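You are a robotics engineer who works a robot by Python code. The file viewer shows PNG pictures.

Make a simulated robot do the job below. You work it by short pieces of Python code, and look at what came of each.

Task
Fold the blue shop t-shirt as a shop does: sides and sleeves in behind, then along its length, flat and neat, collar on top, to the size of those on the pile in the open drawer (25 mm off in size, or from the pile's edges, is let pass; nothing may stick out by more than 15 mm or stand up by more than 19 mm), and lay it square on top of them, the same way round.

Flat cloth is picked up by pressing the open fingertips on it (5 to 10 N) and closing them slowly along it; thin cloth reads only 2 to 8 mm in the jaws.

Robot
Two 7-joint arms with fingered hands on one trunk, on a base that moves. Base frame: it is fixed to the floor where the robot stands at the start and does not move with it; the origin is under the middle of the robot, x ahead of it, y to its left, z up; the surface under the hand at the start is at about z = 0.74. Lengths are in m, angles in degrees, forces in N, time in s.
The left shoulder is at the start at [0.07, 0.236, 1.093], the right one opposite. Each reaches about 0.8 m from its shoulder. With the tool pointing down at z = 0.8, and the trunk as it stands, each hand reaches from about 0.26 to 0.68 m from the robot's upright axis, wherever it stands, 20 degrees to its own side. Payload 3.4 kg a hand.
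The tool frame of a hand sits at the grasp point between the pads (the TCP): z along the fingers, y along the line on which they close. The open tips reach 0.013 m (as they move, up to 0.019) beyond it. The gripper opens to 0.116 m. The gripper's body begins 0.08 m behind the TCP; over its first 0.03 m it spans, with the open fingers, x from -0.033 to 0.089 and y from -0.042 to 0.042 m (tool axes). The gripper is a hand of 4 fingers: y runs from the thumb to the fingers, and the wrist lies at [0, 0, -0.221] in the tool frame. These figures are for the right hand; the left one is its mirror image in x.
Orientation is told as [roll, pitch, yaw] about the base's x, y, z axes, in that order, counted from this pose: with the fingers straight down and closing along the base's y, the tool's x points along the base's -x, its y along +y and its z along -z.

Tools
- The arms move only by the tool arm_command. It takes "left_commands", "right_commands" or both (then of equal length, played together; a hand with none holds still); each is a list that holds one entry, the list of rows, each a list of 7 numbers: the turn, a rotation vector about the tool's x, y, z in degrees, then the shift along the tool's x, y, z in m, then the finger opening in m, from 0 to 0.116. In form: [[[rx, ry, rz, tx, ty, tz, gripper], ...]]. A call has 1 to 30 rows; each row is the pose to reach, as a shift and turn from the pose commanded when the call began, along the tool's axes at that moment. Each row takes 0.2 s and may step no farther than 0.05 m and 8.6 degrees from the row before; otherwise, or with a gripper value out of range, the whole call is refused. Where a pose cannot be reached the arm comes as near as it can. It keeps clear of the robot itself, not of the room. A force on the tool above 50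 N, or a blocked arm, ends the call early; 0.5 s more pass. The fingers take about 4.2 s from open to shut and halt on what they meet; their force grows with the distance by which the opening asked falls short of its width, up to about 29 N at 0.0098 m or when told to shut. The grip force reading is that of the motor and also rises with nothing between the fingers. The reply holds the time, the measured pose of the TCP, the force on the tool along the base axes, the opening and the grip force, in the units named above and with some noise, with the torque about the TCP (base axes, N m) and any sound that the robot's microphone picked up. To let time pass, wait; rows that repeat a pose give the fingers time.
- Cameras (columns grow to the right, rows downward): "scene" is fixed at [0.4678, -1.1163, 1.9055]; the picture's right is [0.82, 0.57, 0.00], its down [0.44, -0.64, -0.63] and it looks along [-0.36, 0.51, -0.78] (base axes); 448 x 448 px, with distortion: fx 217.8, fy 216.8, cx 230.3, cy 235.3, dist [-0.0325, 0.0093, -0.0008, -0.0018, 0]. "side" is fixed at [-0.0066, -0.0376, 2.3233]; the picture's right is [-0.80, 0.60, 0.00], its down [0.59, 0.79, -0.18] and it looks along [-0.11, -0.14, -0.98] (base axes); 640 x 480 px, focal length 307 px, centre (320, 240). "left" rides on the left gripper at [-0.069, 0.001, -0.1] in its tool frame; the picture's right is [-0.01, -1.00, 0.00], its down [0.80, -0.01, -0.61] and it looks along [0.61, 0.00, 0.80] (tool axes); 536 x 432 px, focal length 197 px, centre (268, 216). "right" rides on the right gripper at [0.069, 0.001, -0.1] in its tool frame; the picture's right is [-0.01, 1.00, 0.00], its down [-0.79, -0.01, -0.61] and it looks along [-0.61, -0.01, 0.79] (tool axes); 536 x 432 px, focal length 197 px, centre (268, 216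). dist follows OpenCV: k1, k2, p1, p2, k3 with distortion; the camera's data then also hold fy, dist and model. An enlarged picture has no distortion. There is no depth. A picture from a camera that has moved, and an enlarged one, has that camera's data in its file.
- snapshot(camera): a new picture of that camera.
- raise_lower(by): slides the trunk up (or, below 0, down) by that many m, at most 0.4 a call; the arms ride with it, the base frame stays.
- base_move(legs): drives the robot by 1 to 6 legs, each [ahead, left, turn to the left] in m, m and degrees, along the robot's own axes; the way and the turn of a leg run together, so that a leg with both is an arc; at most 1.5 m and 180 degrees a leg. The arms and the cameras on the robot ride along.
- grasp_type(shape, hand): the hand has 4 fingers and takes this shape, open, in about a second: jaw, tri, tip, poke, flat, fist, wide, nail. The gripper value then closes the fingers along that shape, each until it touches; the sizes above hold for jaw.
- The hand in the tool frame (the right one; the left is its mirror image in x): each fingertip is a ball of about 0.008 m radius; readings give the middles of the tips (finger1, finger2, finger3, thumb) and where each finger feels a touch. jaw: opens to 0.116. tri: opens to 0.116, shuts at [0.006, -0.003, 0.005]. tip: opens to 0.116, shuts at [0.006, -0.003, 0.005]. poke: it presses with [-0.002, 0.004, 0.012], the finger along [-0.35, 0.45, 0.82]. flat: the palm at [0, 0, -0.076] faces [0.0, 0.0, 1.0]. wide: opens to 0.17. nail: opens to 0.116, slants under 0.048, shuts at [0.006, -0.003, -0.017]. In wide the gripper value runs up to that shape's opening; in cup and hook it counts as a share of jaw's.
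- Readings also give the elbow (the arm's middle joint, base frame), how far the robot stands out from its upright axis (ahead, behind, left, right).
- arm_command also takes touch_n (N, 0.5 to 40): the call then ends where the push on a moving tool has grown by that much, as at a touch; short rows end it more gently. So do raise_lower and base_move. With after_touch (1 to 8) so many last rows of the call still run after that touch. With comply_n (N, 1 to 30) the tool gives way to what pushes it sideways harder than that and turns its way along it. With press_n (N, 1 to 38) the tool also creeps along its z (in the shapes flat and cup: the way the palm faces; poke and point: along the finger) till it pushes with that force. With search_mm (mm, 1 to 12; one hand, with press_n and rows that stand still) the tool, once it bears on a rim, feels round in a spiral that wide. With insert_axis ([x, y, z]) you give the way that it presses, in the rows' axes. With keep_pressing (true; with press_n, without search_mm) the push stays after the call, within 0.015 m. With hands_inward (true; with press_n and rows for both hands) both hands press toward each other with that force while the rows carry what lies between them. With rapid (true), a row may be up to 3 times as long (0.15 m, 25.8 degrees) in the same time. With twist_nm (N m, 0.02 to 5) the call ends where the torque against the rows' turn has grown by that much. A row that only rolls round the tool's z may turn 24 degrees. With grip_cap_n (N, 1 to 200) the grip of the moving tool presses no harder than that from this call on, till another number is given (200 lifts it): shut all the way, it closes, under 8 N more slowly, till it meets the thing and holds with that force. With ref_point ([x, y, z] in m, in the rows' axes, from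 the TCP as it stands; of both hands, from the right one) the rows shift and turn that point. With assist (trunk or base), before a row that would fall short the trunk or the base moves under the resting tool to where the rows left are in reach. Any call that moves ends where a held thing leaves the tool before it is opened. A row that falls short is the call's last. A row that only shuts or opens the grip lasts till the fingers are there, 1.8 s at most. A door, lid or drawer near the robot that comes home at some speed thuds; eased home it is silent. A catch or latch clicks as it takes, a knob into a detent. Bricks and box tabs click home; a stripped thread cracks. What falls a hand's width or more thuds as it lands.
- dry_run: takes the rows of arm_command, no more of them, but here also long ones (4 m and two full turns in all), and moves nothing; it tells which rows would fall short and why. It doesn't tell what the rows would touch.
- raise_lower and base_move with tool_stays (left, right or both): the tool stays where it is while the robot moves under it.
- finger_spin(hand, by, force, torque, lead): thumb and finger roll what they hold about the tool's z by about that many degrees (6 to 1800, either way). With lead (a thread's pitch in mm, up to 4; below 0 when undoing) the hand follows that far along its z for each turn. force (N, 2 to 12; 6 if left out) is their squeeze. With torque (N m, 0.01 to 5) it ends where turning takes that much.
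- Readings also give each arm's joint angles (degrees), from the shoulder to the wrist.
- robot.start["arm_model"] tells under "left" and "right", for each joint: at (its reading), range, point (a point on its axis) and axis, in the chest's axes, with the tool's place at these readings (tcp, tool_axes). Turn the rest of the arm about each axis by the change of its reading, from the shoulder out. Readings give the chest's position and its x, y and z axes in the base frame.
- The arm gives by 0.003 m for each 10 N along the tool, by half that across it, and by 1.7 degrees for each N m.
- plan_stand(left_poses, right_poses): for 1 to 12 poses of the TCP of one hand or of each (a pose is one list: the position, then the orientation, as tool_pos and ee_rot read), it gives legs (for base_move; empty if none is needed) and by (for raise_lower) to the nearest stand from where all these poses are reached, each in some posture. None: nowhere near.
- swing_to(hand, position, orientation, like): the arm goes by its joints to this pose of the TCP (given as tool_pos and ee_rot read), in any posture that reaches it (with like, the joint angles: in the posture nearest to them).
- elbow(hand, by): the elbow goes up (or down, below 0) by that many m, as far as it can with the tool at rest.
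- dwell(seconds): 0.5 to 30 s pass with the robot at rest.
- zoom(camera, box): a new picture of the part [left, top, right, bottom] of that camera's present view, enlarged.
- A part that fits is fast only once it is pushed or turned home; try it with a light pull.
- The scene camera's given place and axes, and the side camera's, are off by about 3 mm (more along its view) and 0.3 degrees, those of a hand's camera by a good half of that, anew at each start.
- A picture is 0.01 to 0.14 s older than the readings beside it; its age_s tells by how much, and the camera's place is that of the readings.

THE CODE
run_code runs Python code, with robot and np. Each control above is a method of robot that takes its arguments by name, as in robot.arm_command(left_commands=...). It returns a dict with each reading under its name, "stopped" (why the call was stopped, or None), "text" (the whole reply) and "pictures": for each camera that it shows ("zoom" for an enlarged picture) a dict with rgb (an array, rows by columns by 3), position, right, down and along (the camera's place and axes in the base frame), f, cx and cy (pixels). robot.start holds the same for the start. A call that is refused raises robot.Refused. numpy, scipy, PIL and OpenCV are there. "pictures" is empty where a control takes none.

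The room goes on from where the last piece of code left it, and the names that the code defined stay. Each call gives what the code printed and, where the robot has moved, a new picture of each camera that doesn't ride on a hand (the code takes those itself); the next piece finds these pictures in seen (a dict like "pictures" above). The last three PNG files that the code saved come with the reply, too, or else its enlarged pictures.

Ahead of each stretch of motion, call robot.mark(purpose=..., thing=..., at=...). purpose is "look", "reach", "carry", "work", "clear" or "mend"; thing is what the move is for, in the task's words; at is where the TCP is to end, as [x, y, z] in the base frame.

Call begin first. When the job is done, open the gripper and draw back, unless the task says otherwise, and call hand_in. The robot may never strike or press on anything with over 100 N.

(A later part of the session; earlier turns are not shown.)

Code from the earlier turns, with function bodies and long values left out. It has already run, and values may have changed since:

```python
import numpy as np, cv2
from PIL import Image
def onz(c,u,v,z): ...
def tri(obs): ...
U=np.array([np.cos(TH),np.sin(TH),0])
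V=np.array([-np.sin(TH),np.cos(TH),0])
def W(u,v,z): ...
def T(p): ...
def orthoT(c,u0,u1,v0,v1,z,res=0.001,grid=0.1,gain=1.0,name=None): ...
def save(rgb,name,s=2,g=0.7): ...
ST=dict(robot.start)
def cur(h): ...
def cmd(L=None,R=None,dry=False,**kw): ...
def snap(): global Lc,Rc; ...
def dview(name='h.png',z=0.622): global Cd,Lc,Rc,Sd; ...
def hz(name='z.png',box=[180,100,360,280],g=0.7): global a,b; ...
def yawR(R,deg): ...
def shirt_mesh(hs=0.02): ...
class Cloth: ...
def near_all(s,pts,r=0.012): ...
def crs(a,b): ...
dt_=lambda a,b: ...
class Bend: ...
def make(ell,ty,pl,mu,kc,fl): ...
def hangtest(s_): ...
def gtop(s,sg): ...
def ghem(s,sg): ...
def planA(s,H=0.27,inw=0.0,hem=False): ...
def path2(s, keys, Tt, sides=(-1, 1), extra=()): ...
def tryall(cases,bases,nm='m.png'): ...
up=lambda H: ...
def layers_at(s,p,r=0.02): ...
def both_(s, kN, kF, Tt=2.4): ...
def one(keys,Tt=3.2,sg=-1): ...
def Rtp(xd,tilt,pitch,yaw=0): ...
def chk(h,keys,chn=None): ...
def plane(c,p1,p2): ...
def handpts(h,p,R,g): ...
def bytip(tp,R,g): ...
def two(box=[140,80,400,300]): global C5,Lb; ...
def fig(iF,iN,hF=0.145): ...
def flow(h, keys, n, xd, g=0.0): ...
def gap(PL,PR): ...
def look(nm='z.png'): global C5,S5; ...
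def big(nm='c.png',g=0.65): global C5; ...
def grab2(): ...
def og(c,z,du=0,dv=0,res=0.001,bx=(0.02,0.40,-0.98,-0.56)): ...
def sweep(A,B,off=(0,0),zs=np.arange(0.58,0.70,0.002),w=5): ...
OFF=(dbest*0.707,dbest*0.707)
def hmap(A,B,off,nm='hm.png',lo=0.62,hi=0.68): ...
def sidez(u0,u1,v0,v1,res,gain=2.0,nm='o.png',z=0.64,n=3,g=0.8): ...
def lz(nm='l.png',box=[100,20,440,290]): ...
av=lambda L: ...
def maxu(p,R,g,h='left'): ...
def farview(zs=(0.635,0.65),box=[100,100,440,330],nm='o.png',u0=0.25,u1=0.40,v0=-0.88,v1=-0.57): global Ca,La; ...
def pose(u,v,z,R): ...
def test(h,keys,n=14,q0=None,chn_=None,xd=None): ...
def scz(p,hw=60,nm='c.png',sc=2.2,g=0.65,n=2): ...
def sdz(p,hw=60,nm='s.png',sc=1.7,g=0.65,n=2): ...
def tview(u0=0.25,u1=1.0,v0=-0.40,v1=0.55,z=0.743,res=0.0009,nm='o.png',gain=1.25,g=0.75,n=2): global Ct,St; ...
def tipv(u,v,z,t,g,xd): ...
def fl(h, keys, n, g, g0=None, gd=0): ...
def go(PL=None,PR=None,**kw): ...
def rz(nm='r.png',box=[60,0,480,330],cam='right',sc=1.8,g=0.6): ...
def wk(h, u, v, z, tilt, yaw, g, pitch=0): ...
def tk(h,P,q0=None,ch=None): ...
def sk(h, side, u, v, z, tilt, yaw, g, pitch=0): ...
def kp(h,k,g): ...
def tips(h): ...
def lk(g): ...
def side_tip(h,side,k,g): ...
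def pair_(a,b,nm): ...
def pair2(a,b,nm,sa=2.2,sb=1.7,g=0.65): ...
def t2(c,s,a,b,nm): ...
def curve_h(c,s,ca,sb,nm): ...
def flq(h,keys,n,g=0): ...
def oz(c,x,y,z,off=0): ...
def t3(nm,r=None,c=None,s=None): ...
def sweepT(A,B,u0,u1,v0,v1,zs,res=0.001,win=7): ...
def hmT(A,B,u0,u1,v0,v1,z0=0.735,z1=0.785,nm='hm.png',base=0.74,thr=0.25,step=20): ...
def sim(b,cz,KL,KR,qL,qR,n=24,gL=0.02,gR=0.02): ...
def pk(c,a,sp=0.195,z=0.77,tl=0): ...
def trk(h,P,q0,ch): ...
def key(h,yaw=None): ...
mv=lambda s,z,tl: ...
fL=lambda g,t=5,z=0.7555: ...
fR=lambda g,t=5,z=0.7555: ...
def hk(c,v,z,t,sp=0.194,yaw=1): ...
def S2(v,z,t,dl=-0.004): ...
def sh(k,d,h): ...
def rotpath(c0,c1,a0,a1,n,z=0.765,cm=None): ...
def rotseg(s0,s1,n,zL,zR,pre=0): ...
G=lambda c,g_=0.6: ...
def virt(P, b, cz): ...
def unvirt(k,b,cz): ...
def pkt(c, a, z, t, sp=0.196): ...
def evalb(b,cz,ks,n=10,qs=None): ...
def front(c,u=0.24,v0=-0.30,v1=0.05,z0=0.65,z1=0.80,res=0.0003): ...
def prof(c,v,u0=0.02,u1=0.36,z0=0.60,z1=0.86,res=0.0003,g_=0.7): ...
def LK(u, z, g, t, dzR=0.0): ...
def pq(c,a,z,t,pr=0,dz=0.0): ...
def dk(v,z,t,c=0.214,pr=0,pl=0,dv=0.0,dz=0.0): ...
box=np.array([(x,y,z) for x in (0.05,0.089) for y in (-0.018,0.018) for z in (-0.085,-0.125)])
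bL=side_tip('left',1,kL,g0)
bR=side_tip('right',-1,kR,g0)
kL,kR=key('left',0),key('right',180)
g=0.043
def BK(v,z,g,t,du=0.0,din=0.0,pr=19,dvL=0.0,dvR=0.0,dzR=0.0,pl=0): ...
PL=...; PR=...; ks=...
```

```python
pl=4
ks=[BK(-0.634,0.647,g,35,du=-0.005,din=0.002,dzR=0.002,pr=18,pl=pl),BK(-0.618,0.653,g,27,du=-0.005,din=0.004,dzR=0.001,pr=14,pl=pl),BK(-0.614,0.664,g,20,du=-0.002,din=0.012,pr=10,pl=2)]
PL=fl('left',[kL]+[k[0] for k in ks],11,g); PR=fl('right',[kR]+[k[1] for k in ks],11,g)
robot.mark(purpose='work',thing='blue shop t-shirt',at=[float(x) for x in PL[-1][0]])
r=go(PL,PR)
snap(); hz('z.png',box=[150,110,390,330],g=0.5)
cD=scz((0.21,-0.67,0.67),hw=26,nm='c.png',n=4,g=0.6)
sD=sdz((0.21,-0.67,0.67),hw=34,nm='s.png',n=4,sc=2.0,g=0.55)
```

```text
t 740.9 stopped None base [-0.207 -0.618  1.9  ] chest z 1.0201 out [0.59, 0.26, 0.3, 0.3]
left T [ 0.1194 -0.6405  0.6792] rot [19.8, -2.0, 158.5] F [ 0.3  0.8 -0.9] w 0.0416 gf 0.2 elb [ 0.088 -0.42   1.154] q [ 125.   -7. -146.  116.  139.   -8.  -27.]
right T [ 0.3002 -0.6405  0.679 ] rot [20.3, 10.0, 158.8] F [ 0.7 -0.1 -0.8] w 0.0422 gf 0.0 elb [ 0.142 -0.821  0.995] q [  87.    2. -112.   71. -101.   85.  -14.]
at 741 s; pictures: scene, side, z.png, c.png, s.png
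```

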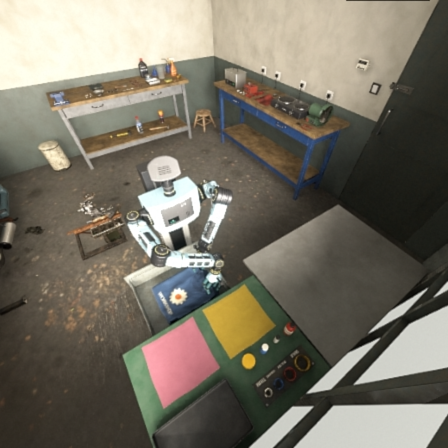

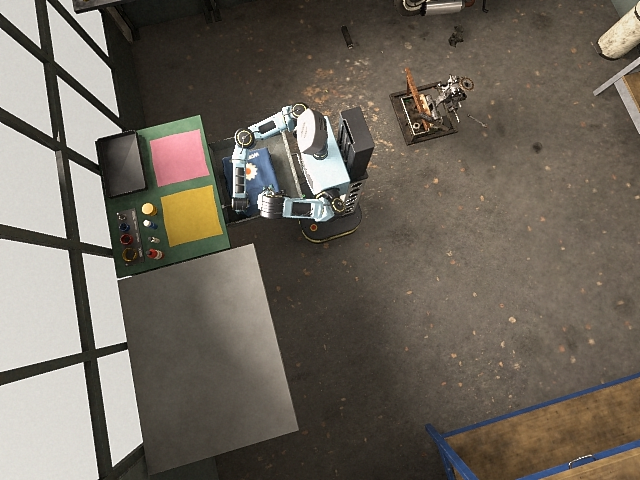

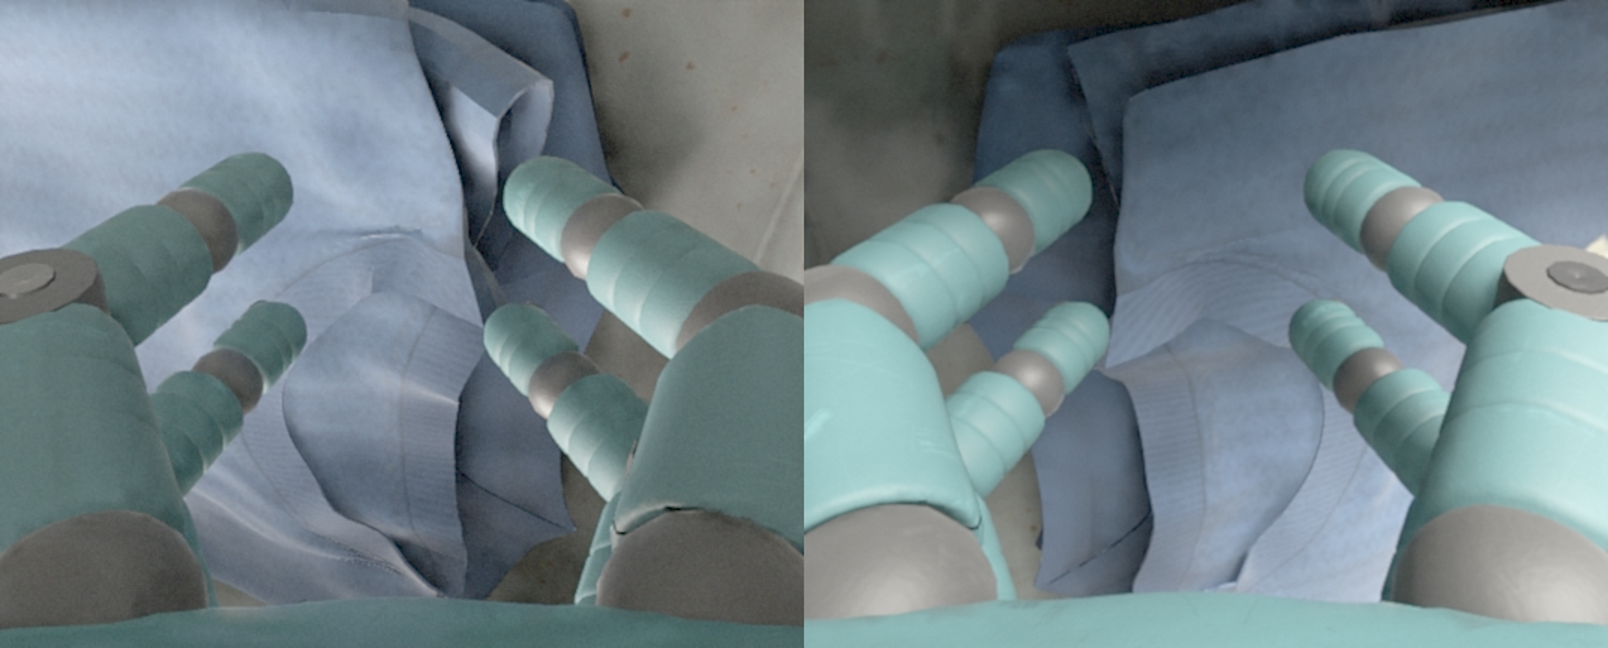

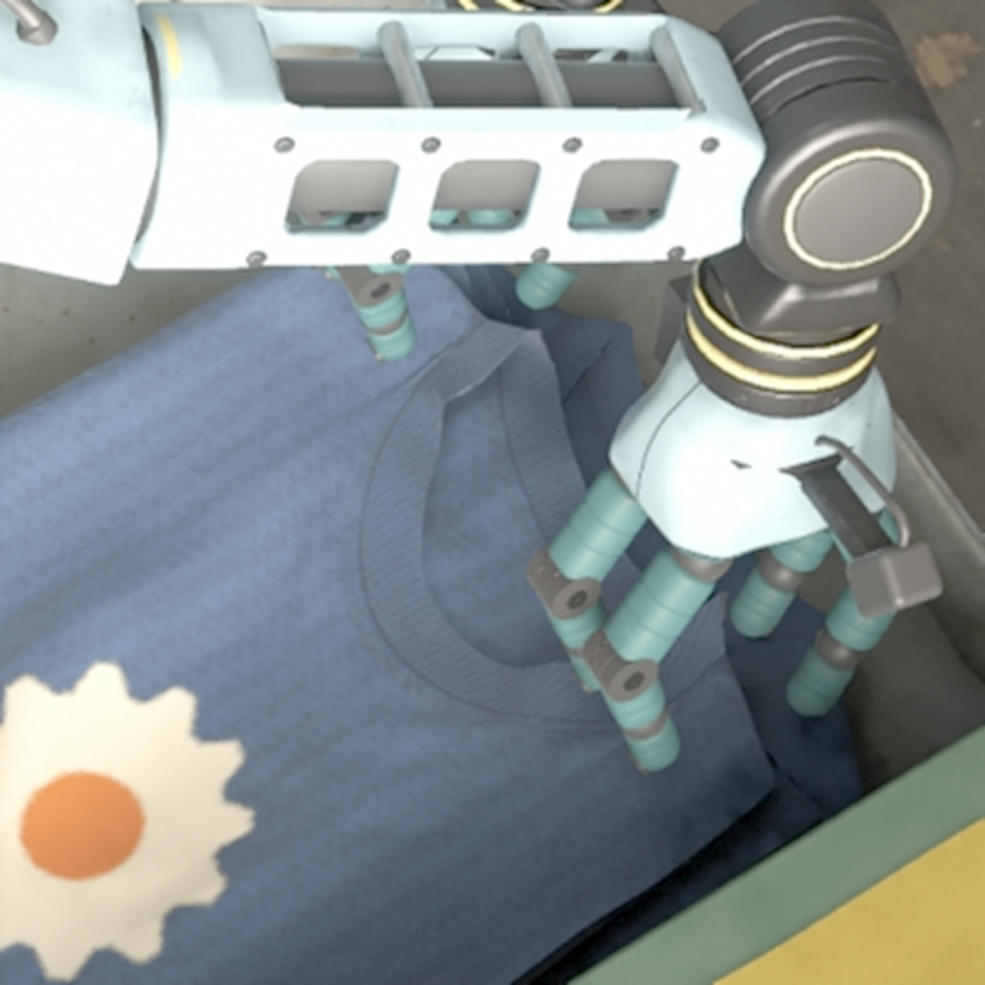

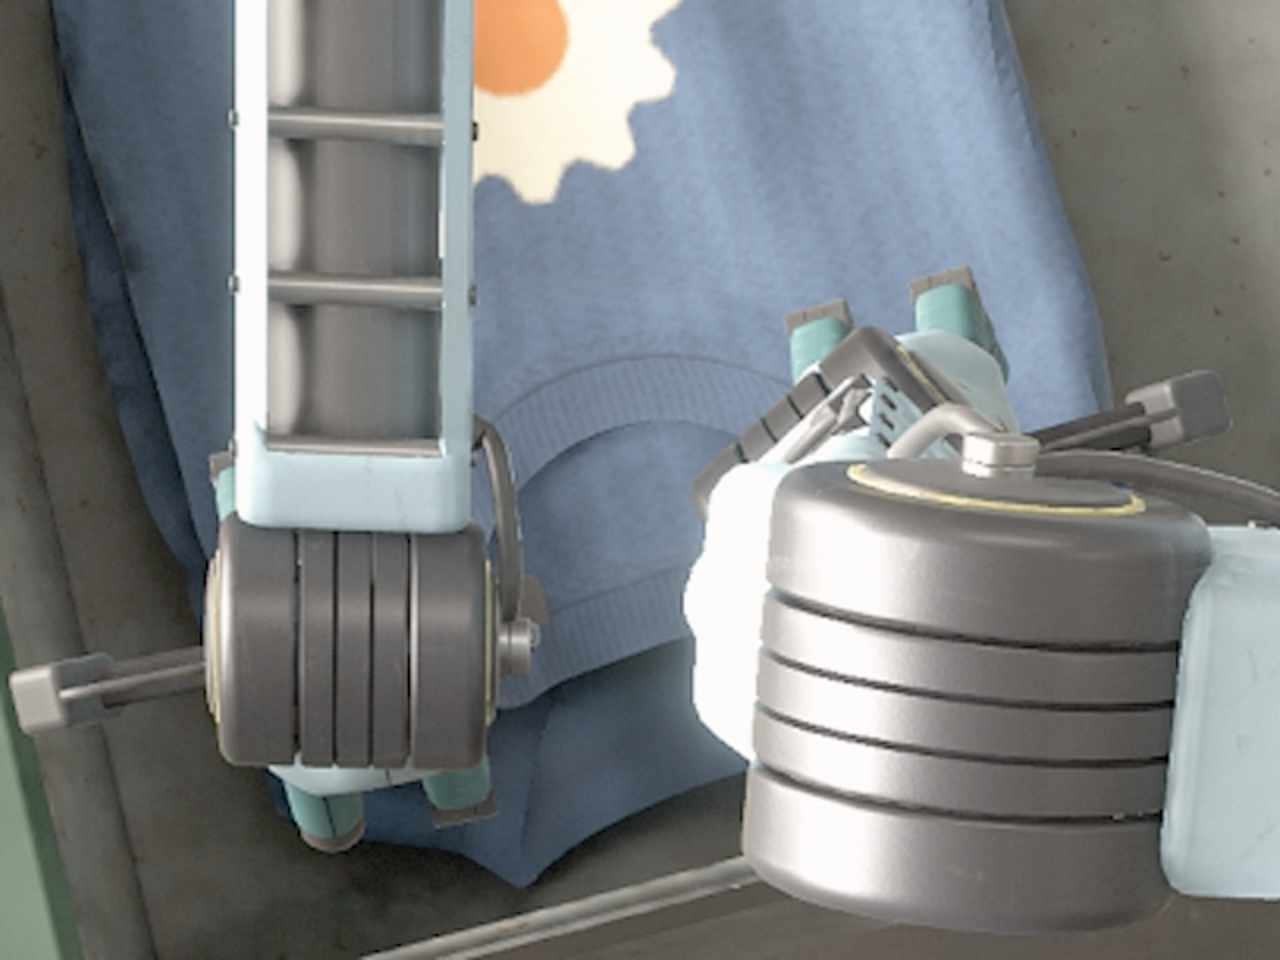

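```python
a=av([robot.zoom(camera='left',box=[220,100,370,310])['pictures']['zoom'] for _ in range(5)]); b=av([robot.zoom(camera='right',box=[165,100,315,310])['pictures']['zoom'] for _ in range(5)])
save(a['rgb'].astype(np.uint8),'a.png',2.2,0.45); save(b['rgb'].astype(np.uint8),'b.png',2.2,0.45)
ims=[orthoT(G(c,0.5),0.05,0.38,-0.70,-0.55,0.635,res=0.00035,grid=0.02,gain=1.15) for c in (a,b,cD)]
Image.fromarray(np.hstack(ims)).save('o.png')
```

```text
at 741 s; pictures: a.png, b.png, o.png
```

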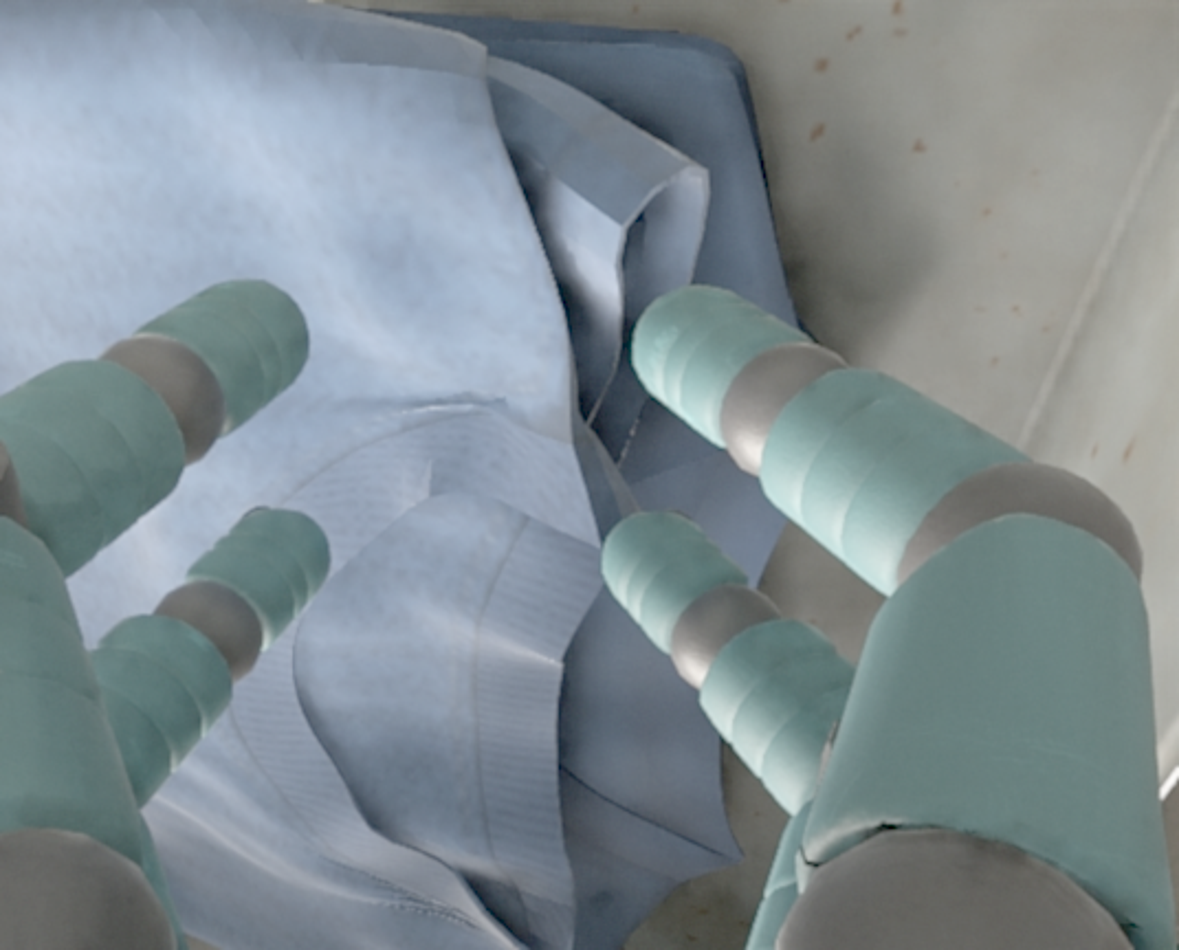

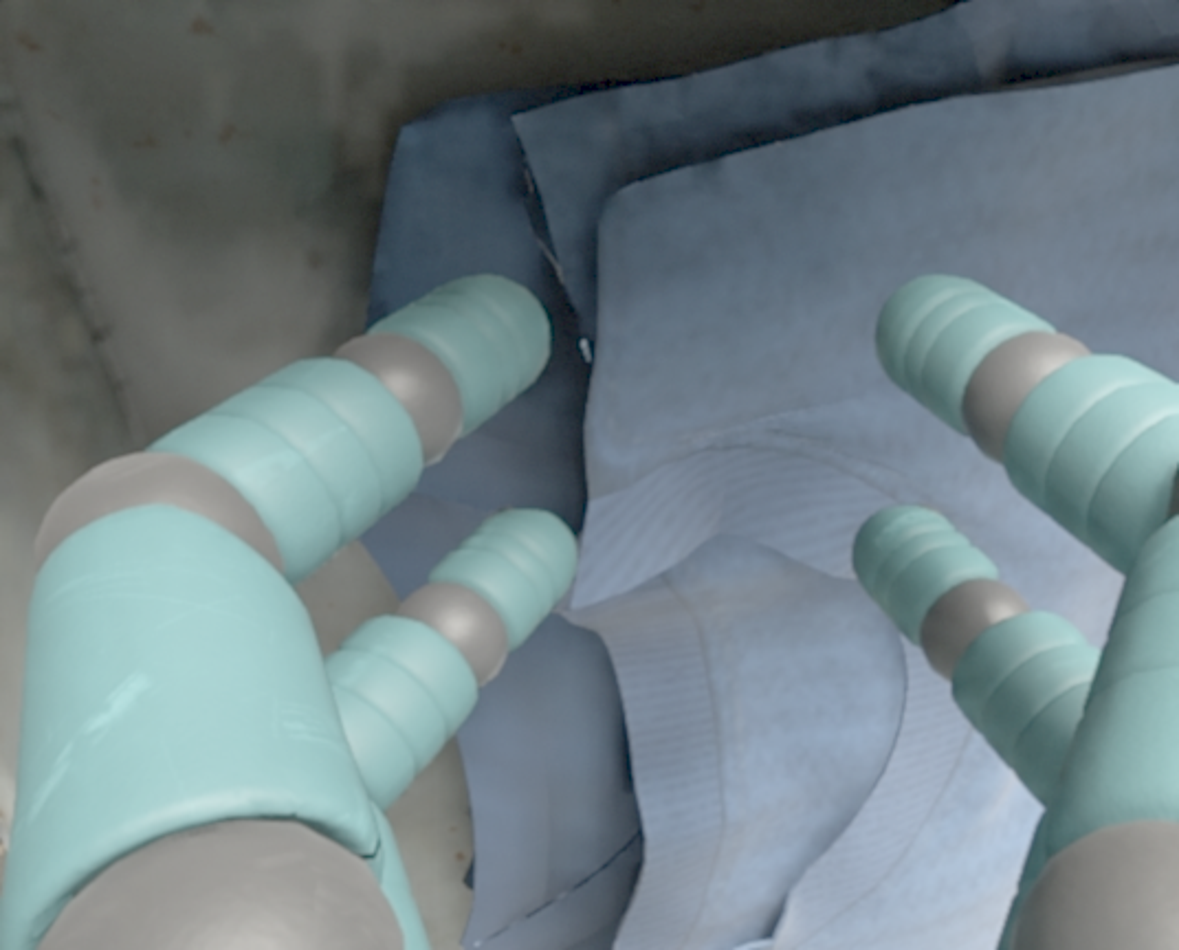

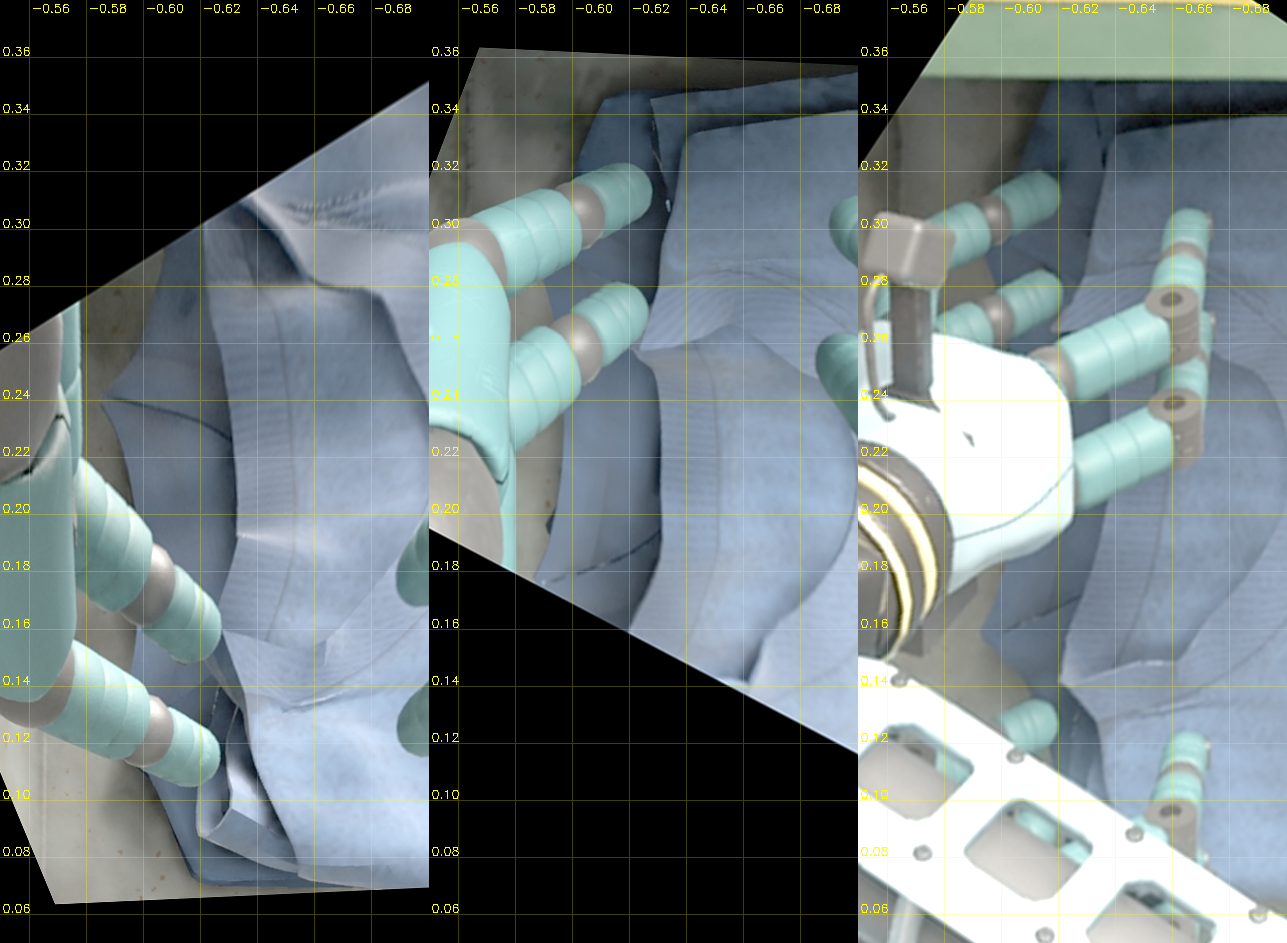

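```python
s2=2.2
for nm,o in (('near tip',[(a,603/s2,548/s2),(cD,541/s2,330/s2)]),('near neck',[(a,573/s2,440/s2),(cD,484/s2,320/s2)]),('far tip',[(b,572/s2,608/s2),(cD,724/s2,592/s2)]),
             ('far shoulder',[(b,612/s2,195/s2),(cD,775/s2,785/s2)]),('near band kink',[(a,450/s2,490/s2),(cD,445/s2,402/s2)]),('pile near tip',[(b,462/s2,948/s2),(cD,630/s2,325/s2)]),('pile far tip',[(a,742/s2,860/s2),(sD,522/2,886/2)]),
             ('far tip a-b',[(a,575/s2,948/s2),(b,560/s2,612/s2)])):
    p,e=tri(o); print(nm,np.round(T(p),4),np.round(e,4))
for nm,c,x,y in (('near hem corner',a,707,170),('near hem top',a,622,228),('near hem in',a,590,425),('near shoulder corner',a,487,50),('far hem corner',b,513,118),('far hem in',b,586,350)):
    print(nm,[np.round(T(onz(c,x/s2,y/s2,z))[:2],4).tolist() for z in (0.625,0.635,0.645)])
for h in ('left','right'):
    p,R=cur(h); print(h,np.round([T(p+R@np.array(q)) for q in ST[h+'_fingertips']],4).tolist())
Cg,Sg=grab2(); H,q=hmap(Cg,Sg,OFF)
```

```text
near tip [ 0.1493 -0.624   0.6491] [0.0014 0.0014]
near neck [ 0.1318 -0.6349  0.6428] [0.0011 0.0011]
far tip [ 0.2727 -0.6217  0.6564] [0.0012 0.0012]
far shoulder [ 0.3334 -0.6404  0.6383] [0.0002 0.0002]
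near band kink [ 0.1506 -0.6603  0.6381] [0.002 0.002]
pile near tip [ 0.14   -0.5841  0.603 ] [0.0017 0.0017]
pile far tip [ 0.285  -0.5803  0.601 ] [0.0002 0.0002]
far tip a-b [ 0.2692 -0.6191  0.6531] [0.0005 0.0005]
near hem corner [[0.0899, -0.6203], [0.0876, -0.6194], [0.0852, -0.6185]]
near hem top [[0.1005, -0.6327], [0.0974, -0.6309], [0.0944, -0.6292]]
near hem in [[0.1385, -0.6344], [0.133, -0.6326], [0.1274, -0.6307]]
near shoulder corner [[0.0753, -0.6575], [0.0739, -0.6541], [0.0725, -0.6507]]
far hem corner [[0.3448, -0.6289], [0.3453, -0.6274], [0.3457, -0.626]]
far hem in [[0.3053, -0.6354], [0.3083, -0.6336], [0.3112, -0.6318]]
left [[0.0997, -0.6689, 0.6847], [0.1389, -0.6696, 0.6835], [0.1377, -0.6155, 0.6638], [0.1012, -0.6137, 0.6654]]
right [[0.3187, -0.6691, 0.6878], [0.2797, -0.6696, 0.6812], [0.2845, -0.6143, 0.6608], [0.3219, -0.6157, 0.6676]]
at 741 s; pictures: hm.png
```

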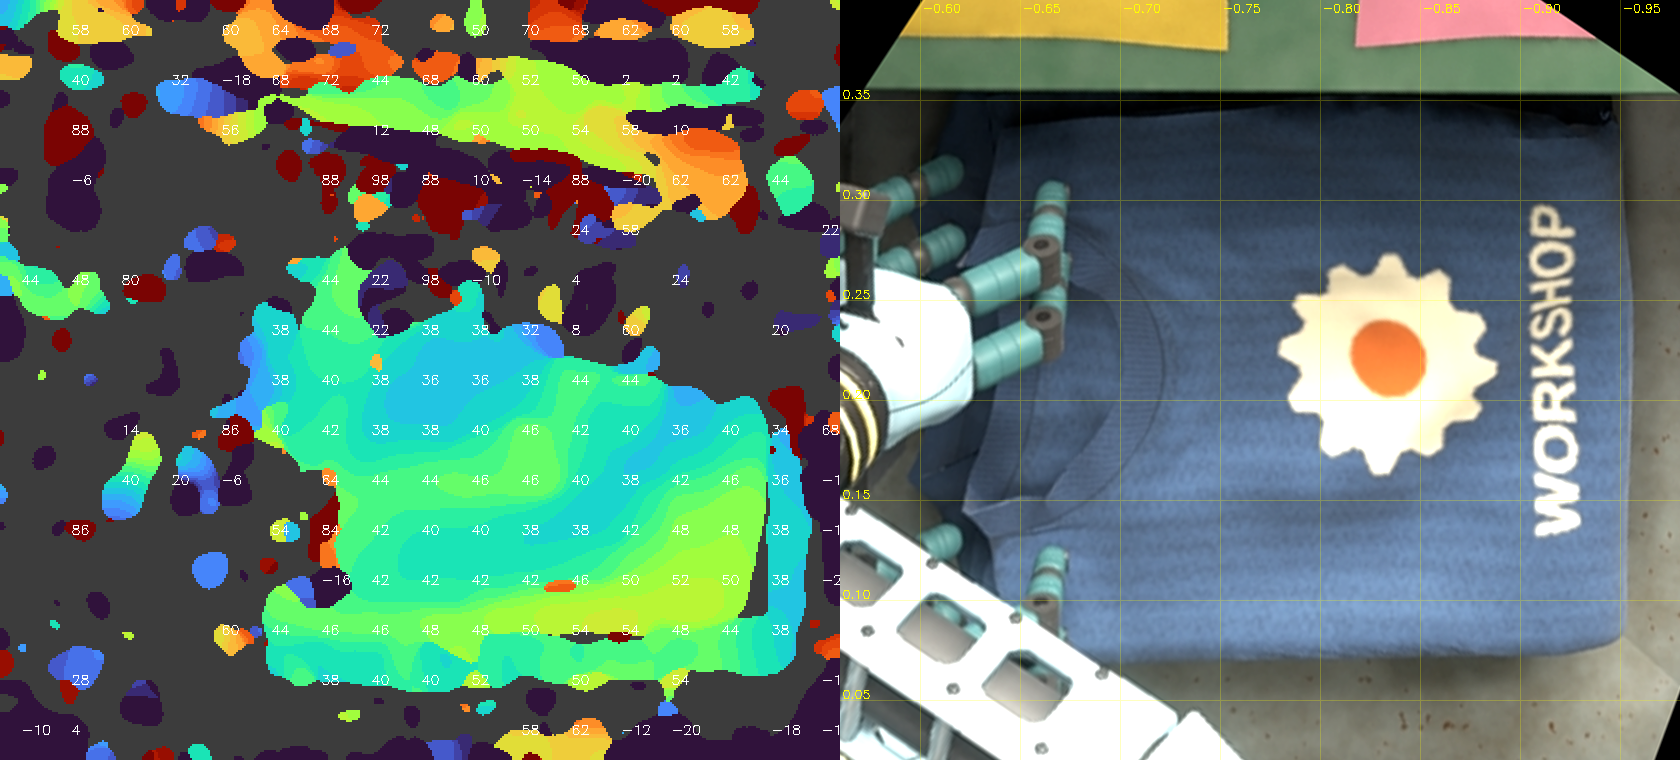

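```python
def IK2(uL,uR,v,z,g,t,pl=4,pr=6,dvR=0.0,dzR=0.0):
    # keys from the INNER lower (+v) fingertip of each hand
    out=[]
    for h,u,vv,zz,tt,yw,pt,sd in (('left',uL,v,z,t,0,pl,1),('right',uR,v+dvR,z+dzR,-t,180,pr,-1)):
        R=Rtp(1 if h=='left' else -1,tt,pt,yw); x=R[:,0]*np.sign(R[:,0]@U)*(1 if h=='left' else -1)
        out.append(sk(h,sd,*T(W(u,vv,zz)-0.019*x),tt,yw,g,pitch=pt))
    return out
def wallgap(h,p,R,g):
    e=R[:,1]*np.sign(R[:,1]@V); yb=g/2+0.008; kn=np.interp(yb,[0.008,0.038,0.066],[0.042,0.054,0.058]); kz=np.interp(yb,[0.008,0.038,0.066],[-0.030,-0.038,-0.04]); m=9
    pts=[(yb+(kn-yb)*s,0.005+(kz-0.005)*s,0.009+0.003*s) for s in np.linspace(0,1,6)]+[(kn+(0.028-kn)*s,kz+(-0.08-kz)*s,0.012) for s in np.linspace(0,1,5)]+[(0.042,-0.08,0.0),(0.042,-0.11,0.0)]
    for y,z,r_ in pts:
        for x in (-0.019,0.019):
            q=T(p+e*y+R[:,2]*z+R[:,0]*x); m=min(m,np.hypot(max(0,-0.549-q[1]),max(0,q[2]-0.678))-r_)
    return round(m,4)
kL,kR=key('left',0),key('right',180); g=0.043
ks=[IK2(0.146,0.278,-0.611,0.652,g,26,dvR=0.002),IK2(0.149,0.275,-0.613,0.640,g,30,dvR=0.002,dzR=0.002),IK2(0.149,0.275,-0.626,0.641,g,30,dvR=0.002,dzR=0.002),IK2(0.149,0.275,-0.635,0.648,g,30,dvR=0.001,dzR=0.001)]
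PL=fl('left',[kL]+[k[0] for k in ks],12,g); PR=fl('right',[kR]+[k[1] for k in ks],12,g)
print([wallgap('left',*p) for p in PL],min(gap(PL,PR)))
# the later pull, for reach and room
k5=[IK2(0.149,0.275,-0.635,0.648,0.004,30),IK2(0.147,0.279,-0.620,0.660,0.004,25),IK2(0.144,0.283,-0.606,0.678,0.004,20)]
QL=fl('left',[k[0] for k in k5],8,0.004); QR=fl('right',[k[1] for k in k5],8,0.004); print([wallgap('left',*p) for p in QL])
tx=cmd(PL+QL,PR+QR,dry=True)['text']; print(tx.split('left fingertips')[0][:250])
assert tx.startswith('every row') and min(wallgap('left',*p) for p in PL)>0.004
robot.mark(purpose='reach',thing='blue shop t-shirt',at=[float(x) for x in PL[-1][0]])
r=go(PL,PR)
snap(); hz('z.png',box=[170,130,370,320],g=0.5)
cD=scz((0.21,-0.66,0.66),hw=24,nm='c.png',n=4,g=0.6)
for h in ('left','right'):
    p,R=cur(h); print(h,np.round([T(p+R@np.array(q)) for q in ST[h+'_fingertips']],4).tolist())
```

```text
[np.float64(0.0216), np.float64(0.0185), np.float64(0.0155), np.float64(0.0134), np.float64(0.013), np.float64(0.0126), np.float64(0.0133), np.float64(0.0197), np.float64(0.026), np.float64(0.03), np.float64(0.033), np.float64(0.0352)] 0.03
[np.float64(0.0219), np.float64(0.0196), np.float64(0.0169), np.float64(0.0138), np.float64(0.0109), np.float64(0.0107), np.float64(0.0122), np.float64(0.0142)]
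every row is in reach

t 743.7 stopped None base [-0.207 -0.618  1.9  ] chest z 1.0201 out [0.59, 0.26, 0.3, 0.3]
left T [ 0.1317 -0.658   0.6676] rot [29.8, -4.1, 158.6] F [ 0.3  1.2 -0.7] w 0.0416 gf 0.1 elb [ 0.113 -0.369  1.106] q [ 113.    3. -143.  111.  134.   -7.  -33.]
right T [ 0.2922 -0.6568  0.6691] rot [29.7, 6.0, 158.9] F [ 0.7  0.3 -0.7] w 0.0422 gf 0.0 elb [ 0.136 -0.794  0.982] q [  84.   -4. -115.   61.  -99.   92.  -18.]
left [[0.1126, -0.6852, 0.6787], [0.1517, -0.6858, 0.6761], [0.1491, -0.6359, 0.6474], [0.1127, -0.6342, 0.6501]]
right [[0.3109, -0.684, 0.6812], [0.2716, -0.6846, 0.6774], [0.2757, -0.6335, 0.6479], [0.3135, -0.6348, 0.6524]]
at 744 s; pictures: scene, side, z.png, c.png
```

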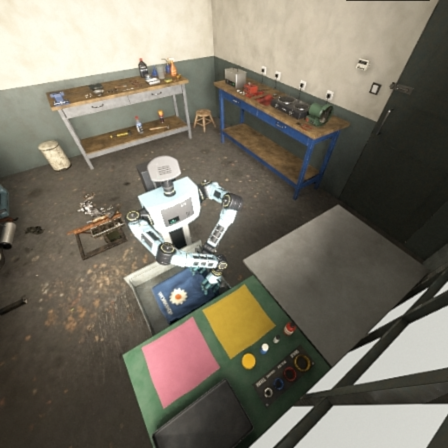

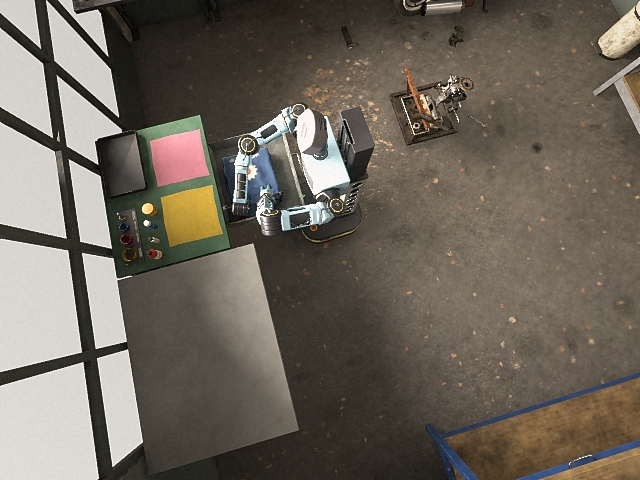

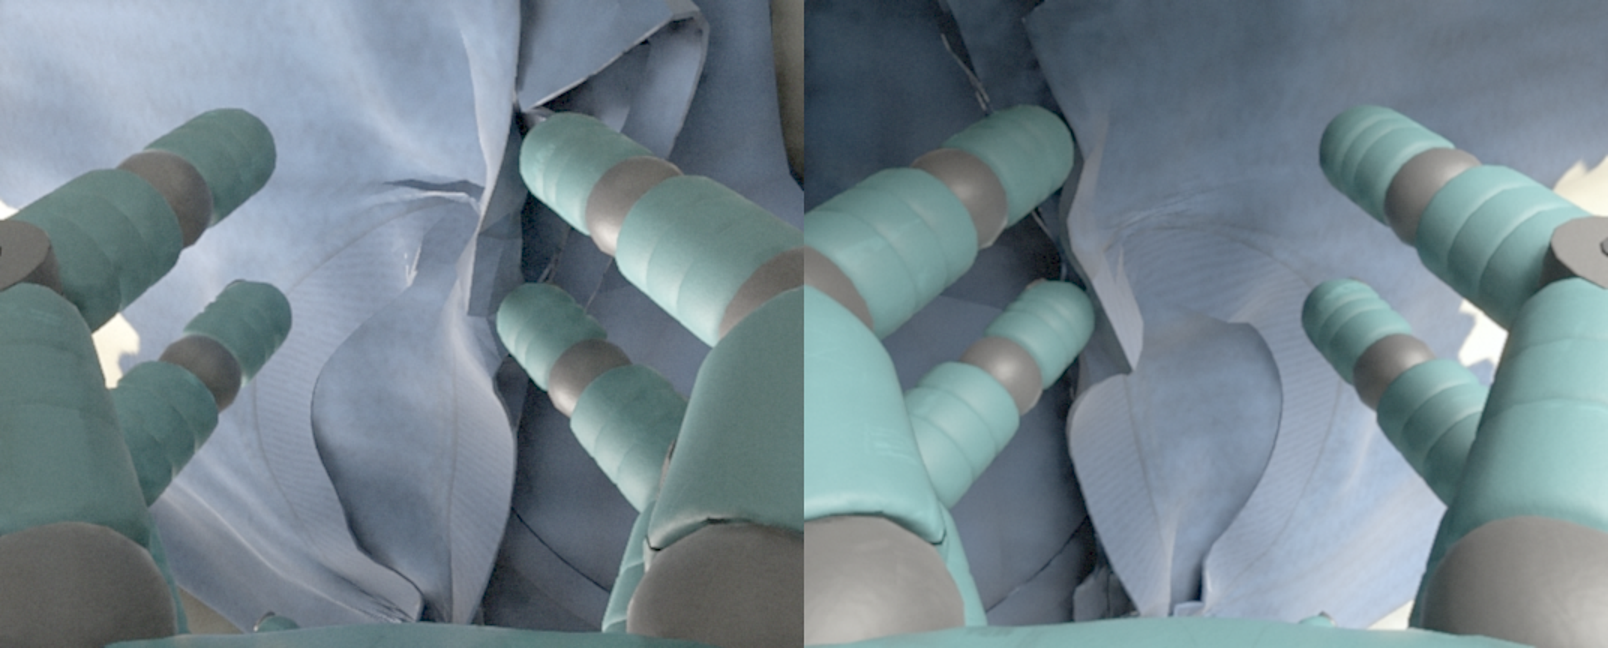

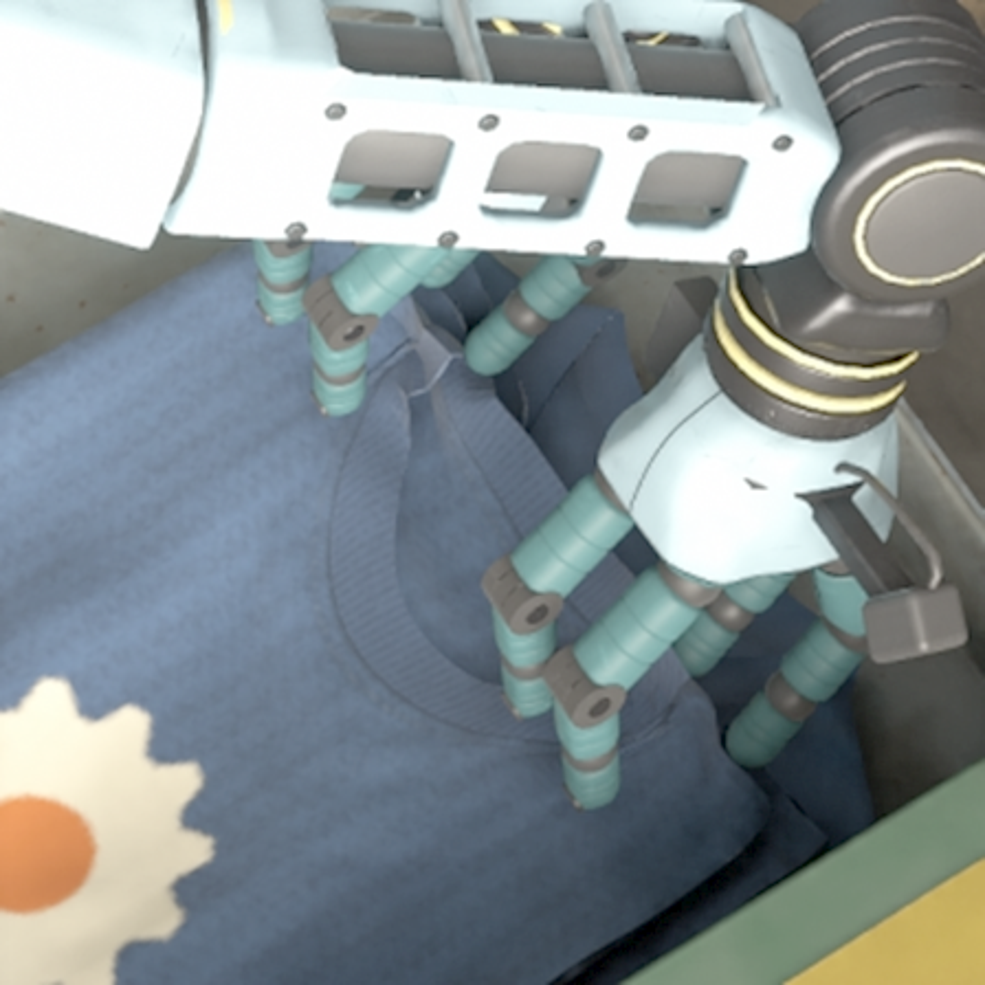

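```python
a=av([robot.zoom(camera='left',box=[260,125,350,240])['pictures']['zoom'] for _ in range(5)]); b=av([robot.zoom(camera='right',box=[190,125,280,245])['pictures']['zoom'] for _ in range(5)])
save(a['rgb'].astype(np.uint8),'a.png',2.0,0.45); save(b['rgb'].astype(np.uint8),'b.png',2.0,0.42)
```

```text
at 744 s; pictures: a.png, b.png
```

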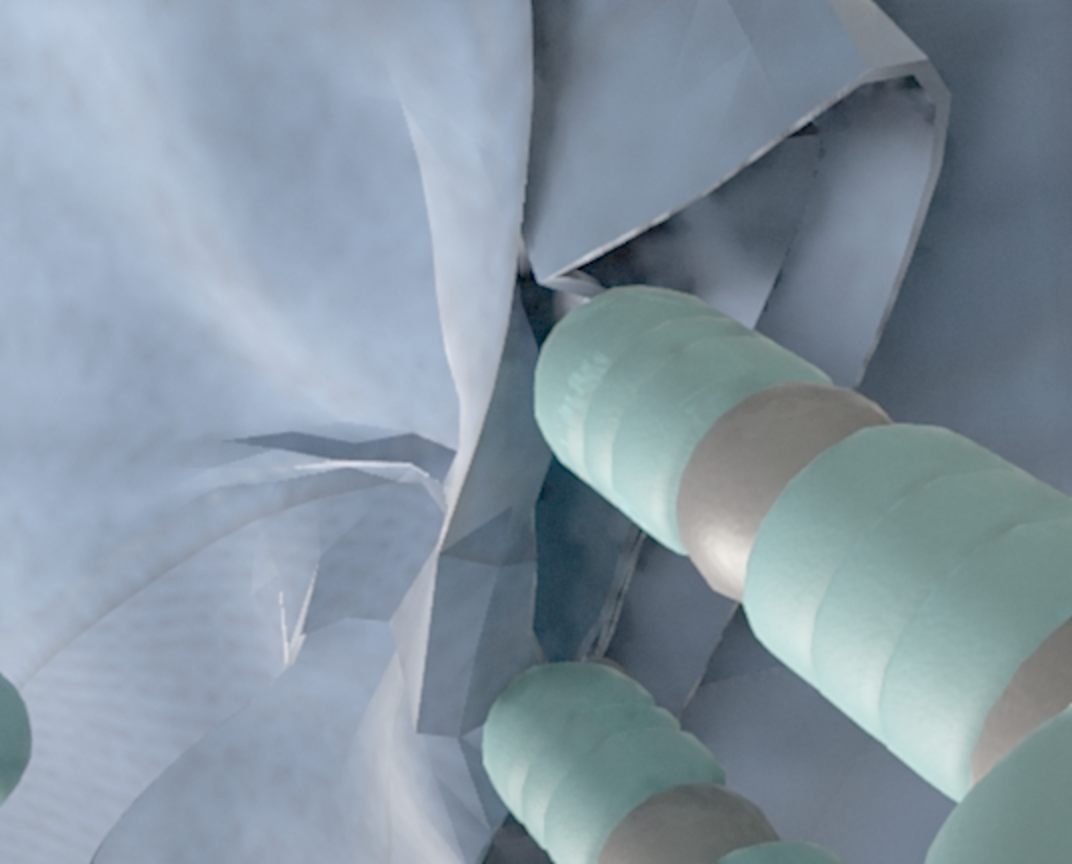

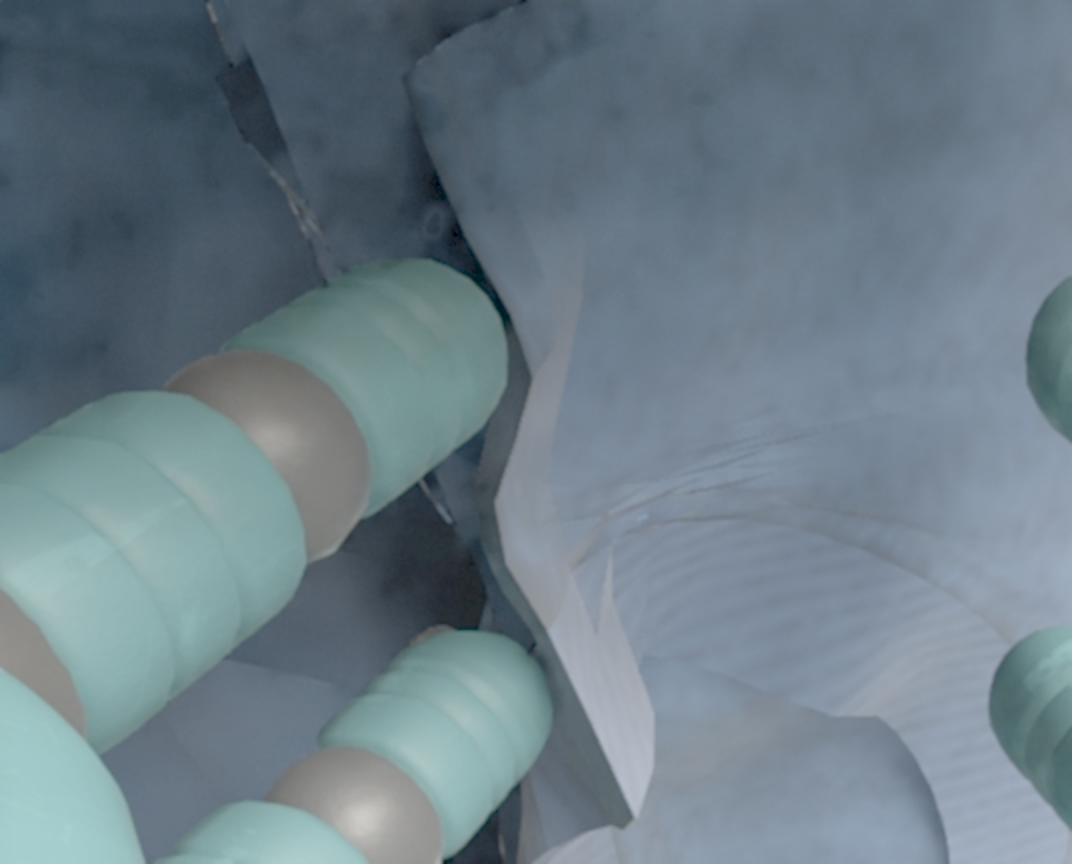

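```python
gs=[0.038,0.033,0.028,0.023,0.018,0.013,0.008,0.003,0.0]
prev=[0.043]+gs[:-1]
PL=[];PR=[]
for i,(gc,gp) in enumerate(zip(gs,prev)):
    t=30-11*min(1,(i+1)/4); ga=max(0.003,(gc+gp)/2)
    l,r_=IK2(0.149,0.275,-0.635,0.6475,ga,t,dvR=0.000,dzR=0.0005); PL.append(kp('left',l,gc)); PR.append(kp('right',r_,gc))
r=go(PL,PR,grip_cap_n=15)
snap(); hz('z.png',box=[170,130,370,320],g=0.5)
big()
```

```text
t 746.1 stopped stopped in row 9 (left hand): the held thing left the tool; the commanded pose is now the measured one base [-0.207 -0.618  1.9  ] chest z 1.0191 out [0.59, 0.26, 0.3, 0.3]
left T [ 0.1306 -0.6423  0.6571] rot [19.1, -3.8, 159.0] F [ 0.5  0.7 -0.4] w 0.0043 gf 0.1 elb [ 0.104 -0.41   1.124] q [ 118.   -5. -145.  110.  133.  -12.  -24.]
right T [ 0.2925 -0.6426  0.6579] rot [19.1, 5.8, 158.5] F [-0.  -0.4  0.3] w 0.0086 gf 14.8 elb [ 0.14  -0.822  0.981] q [  84.    2. -112.   68.  -99.   84.  -17.]
at 747 s; pictures: scene, side, z.png, c.png
```

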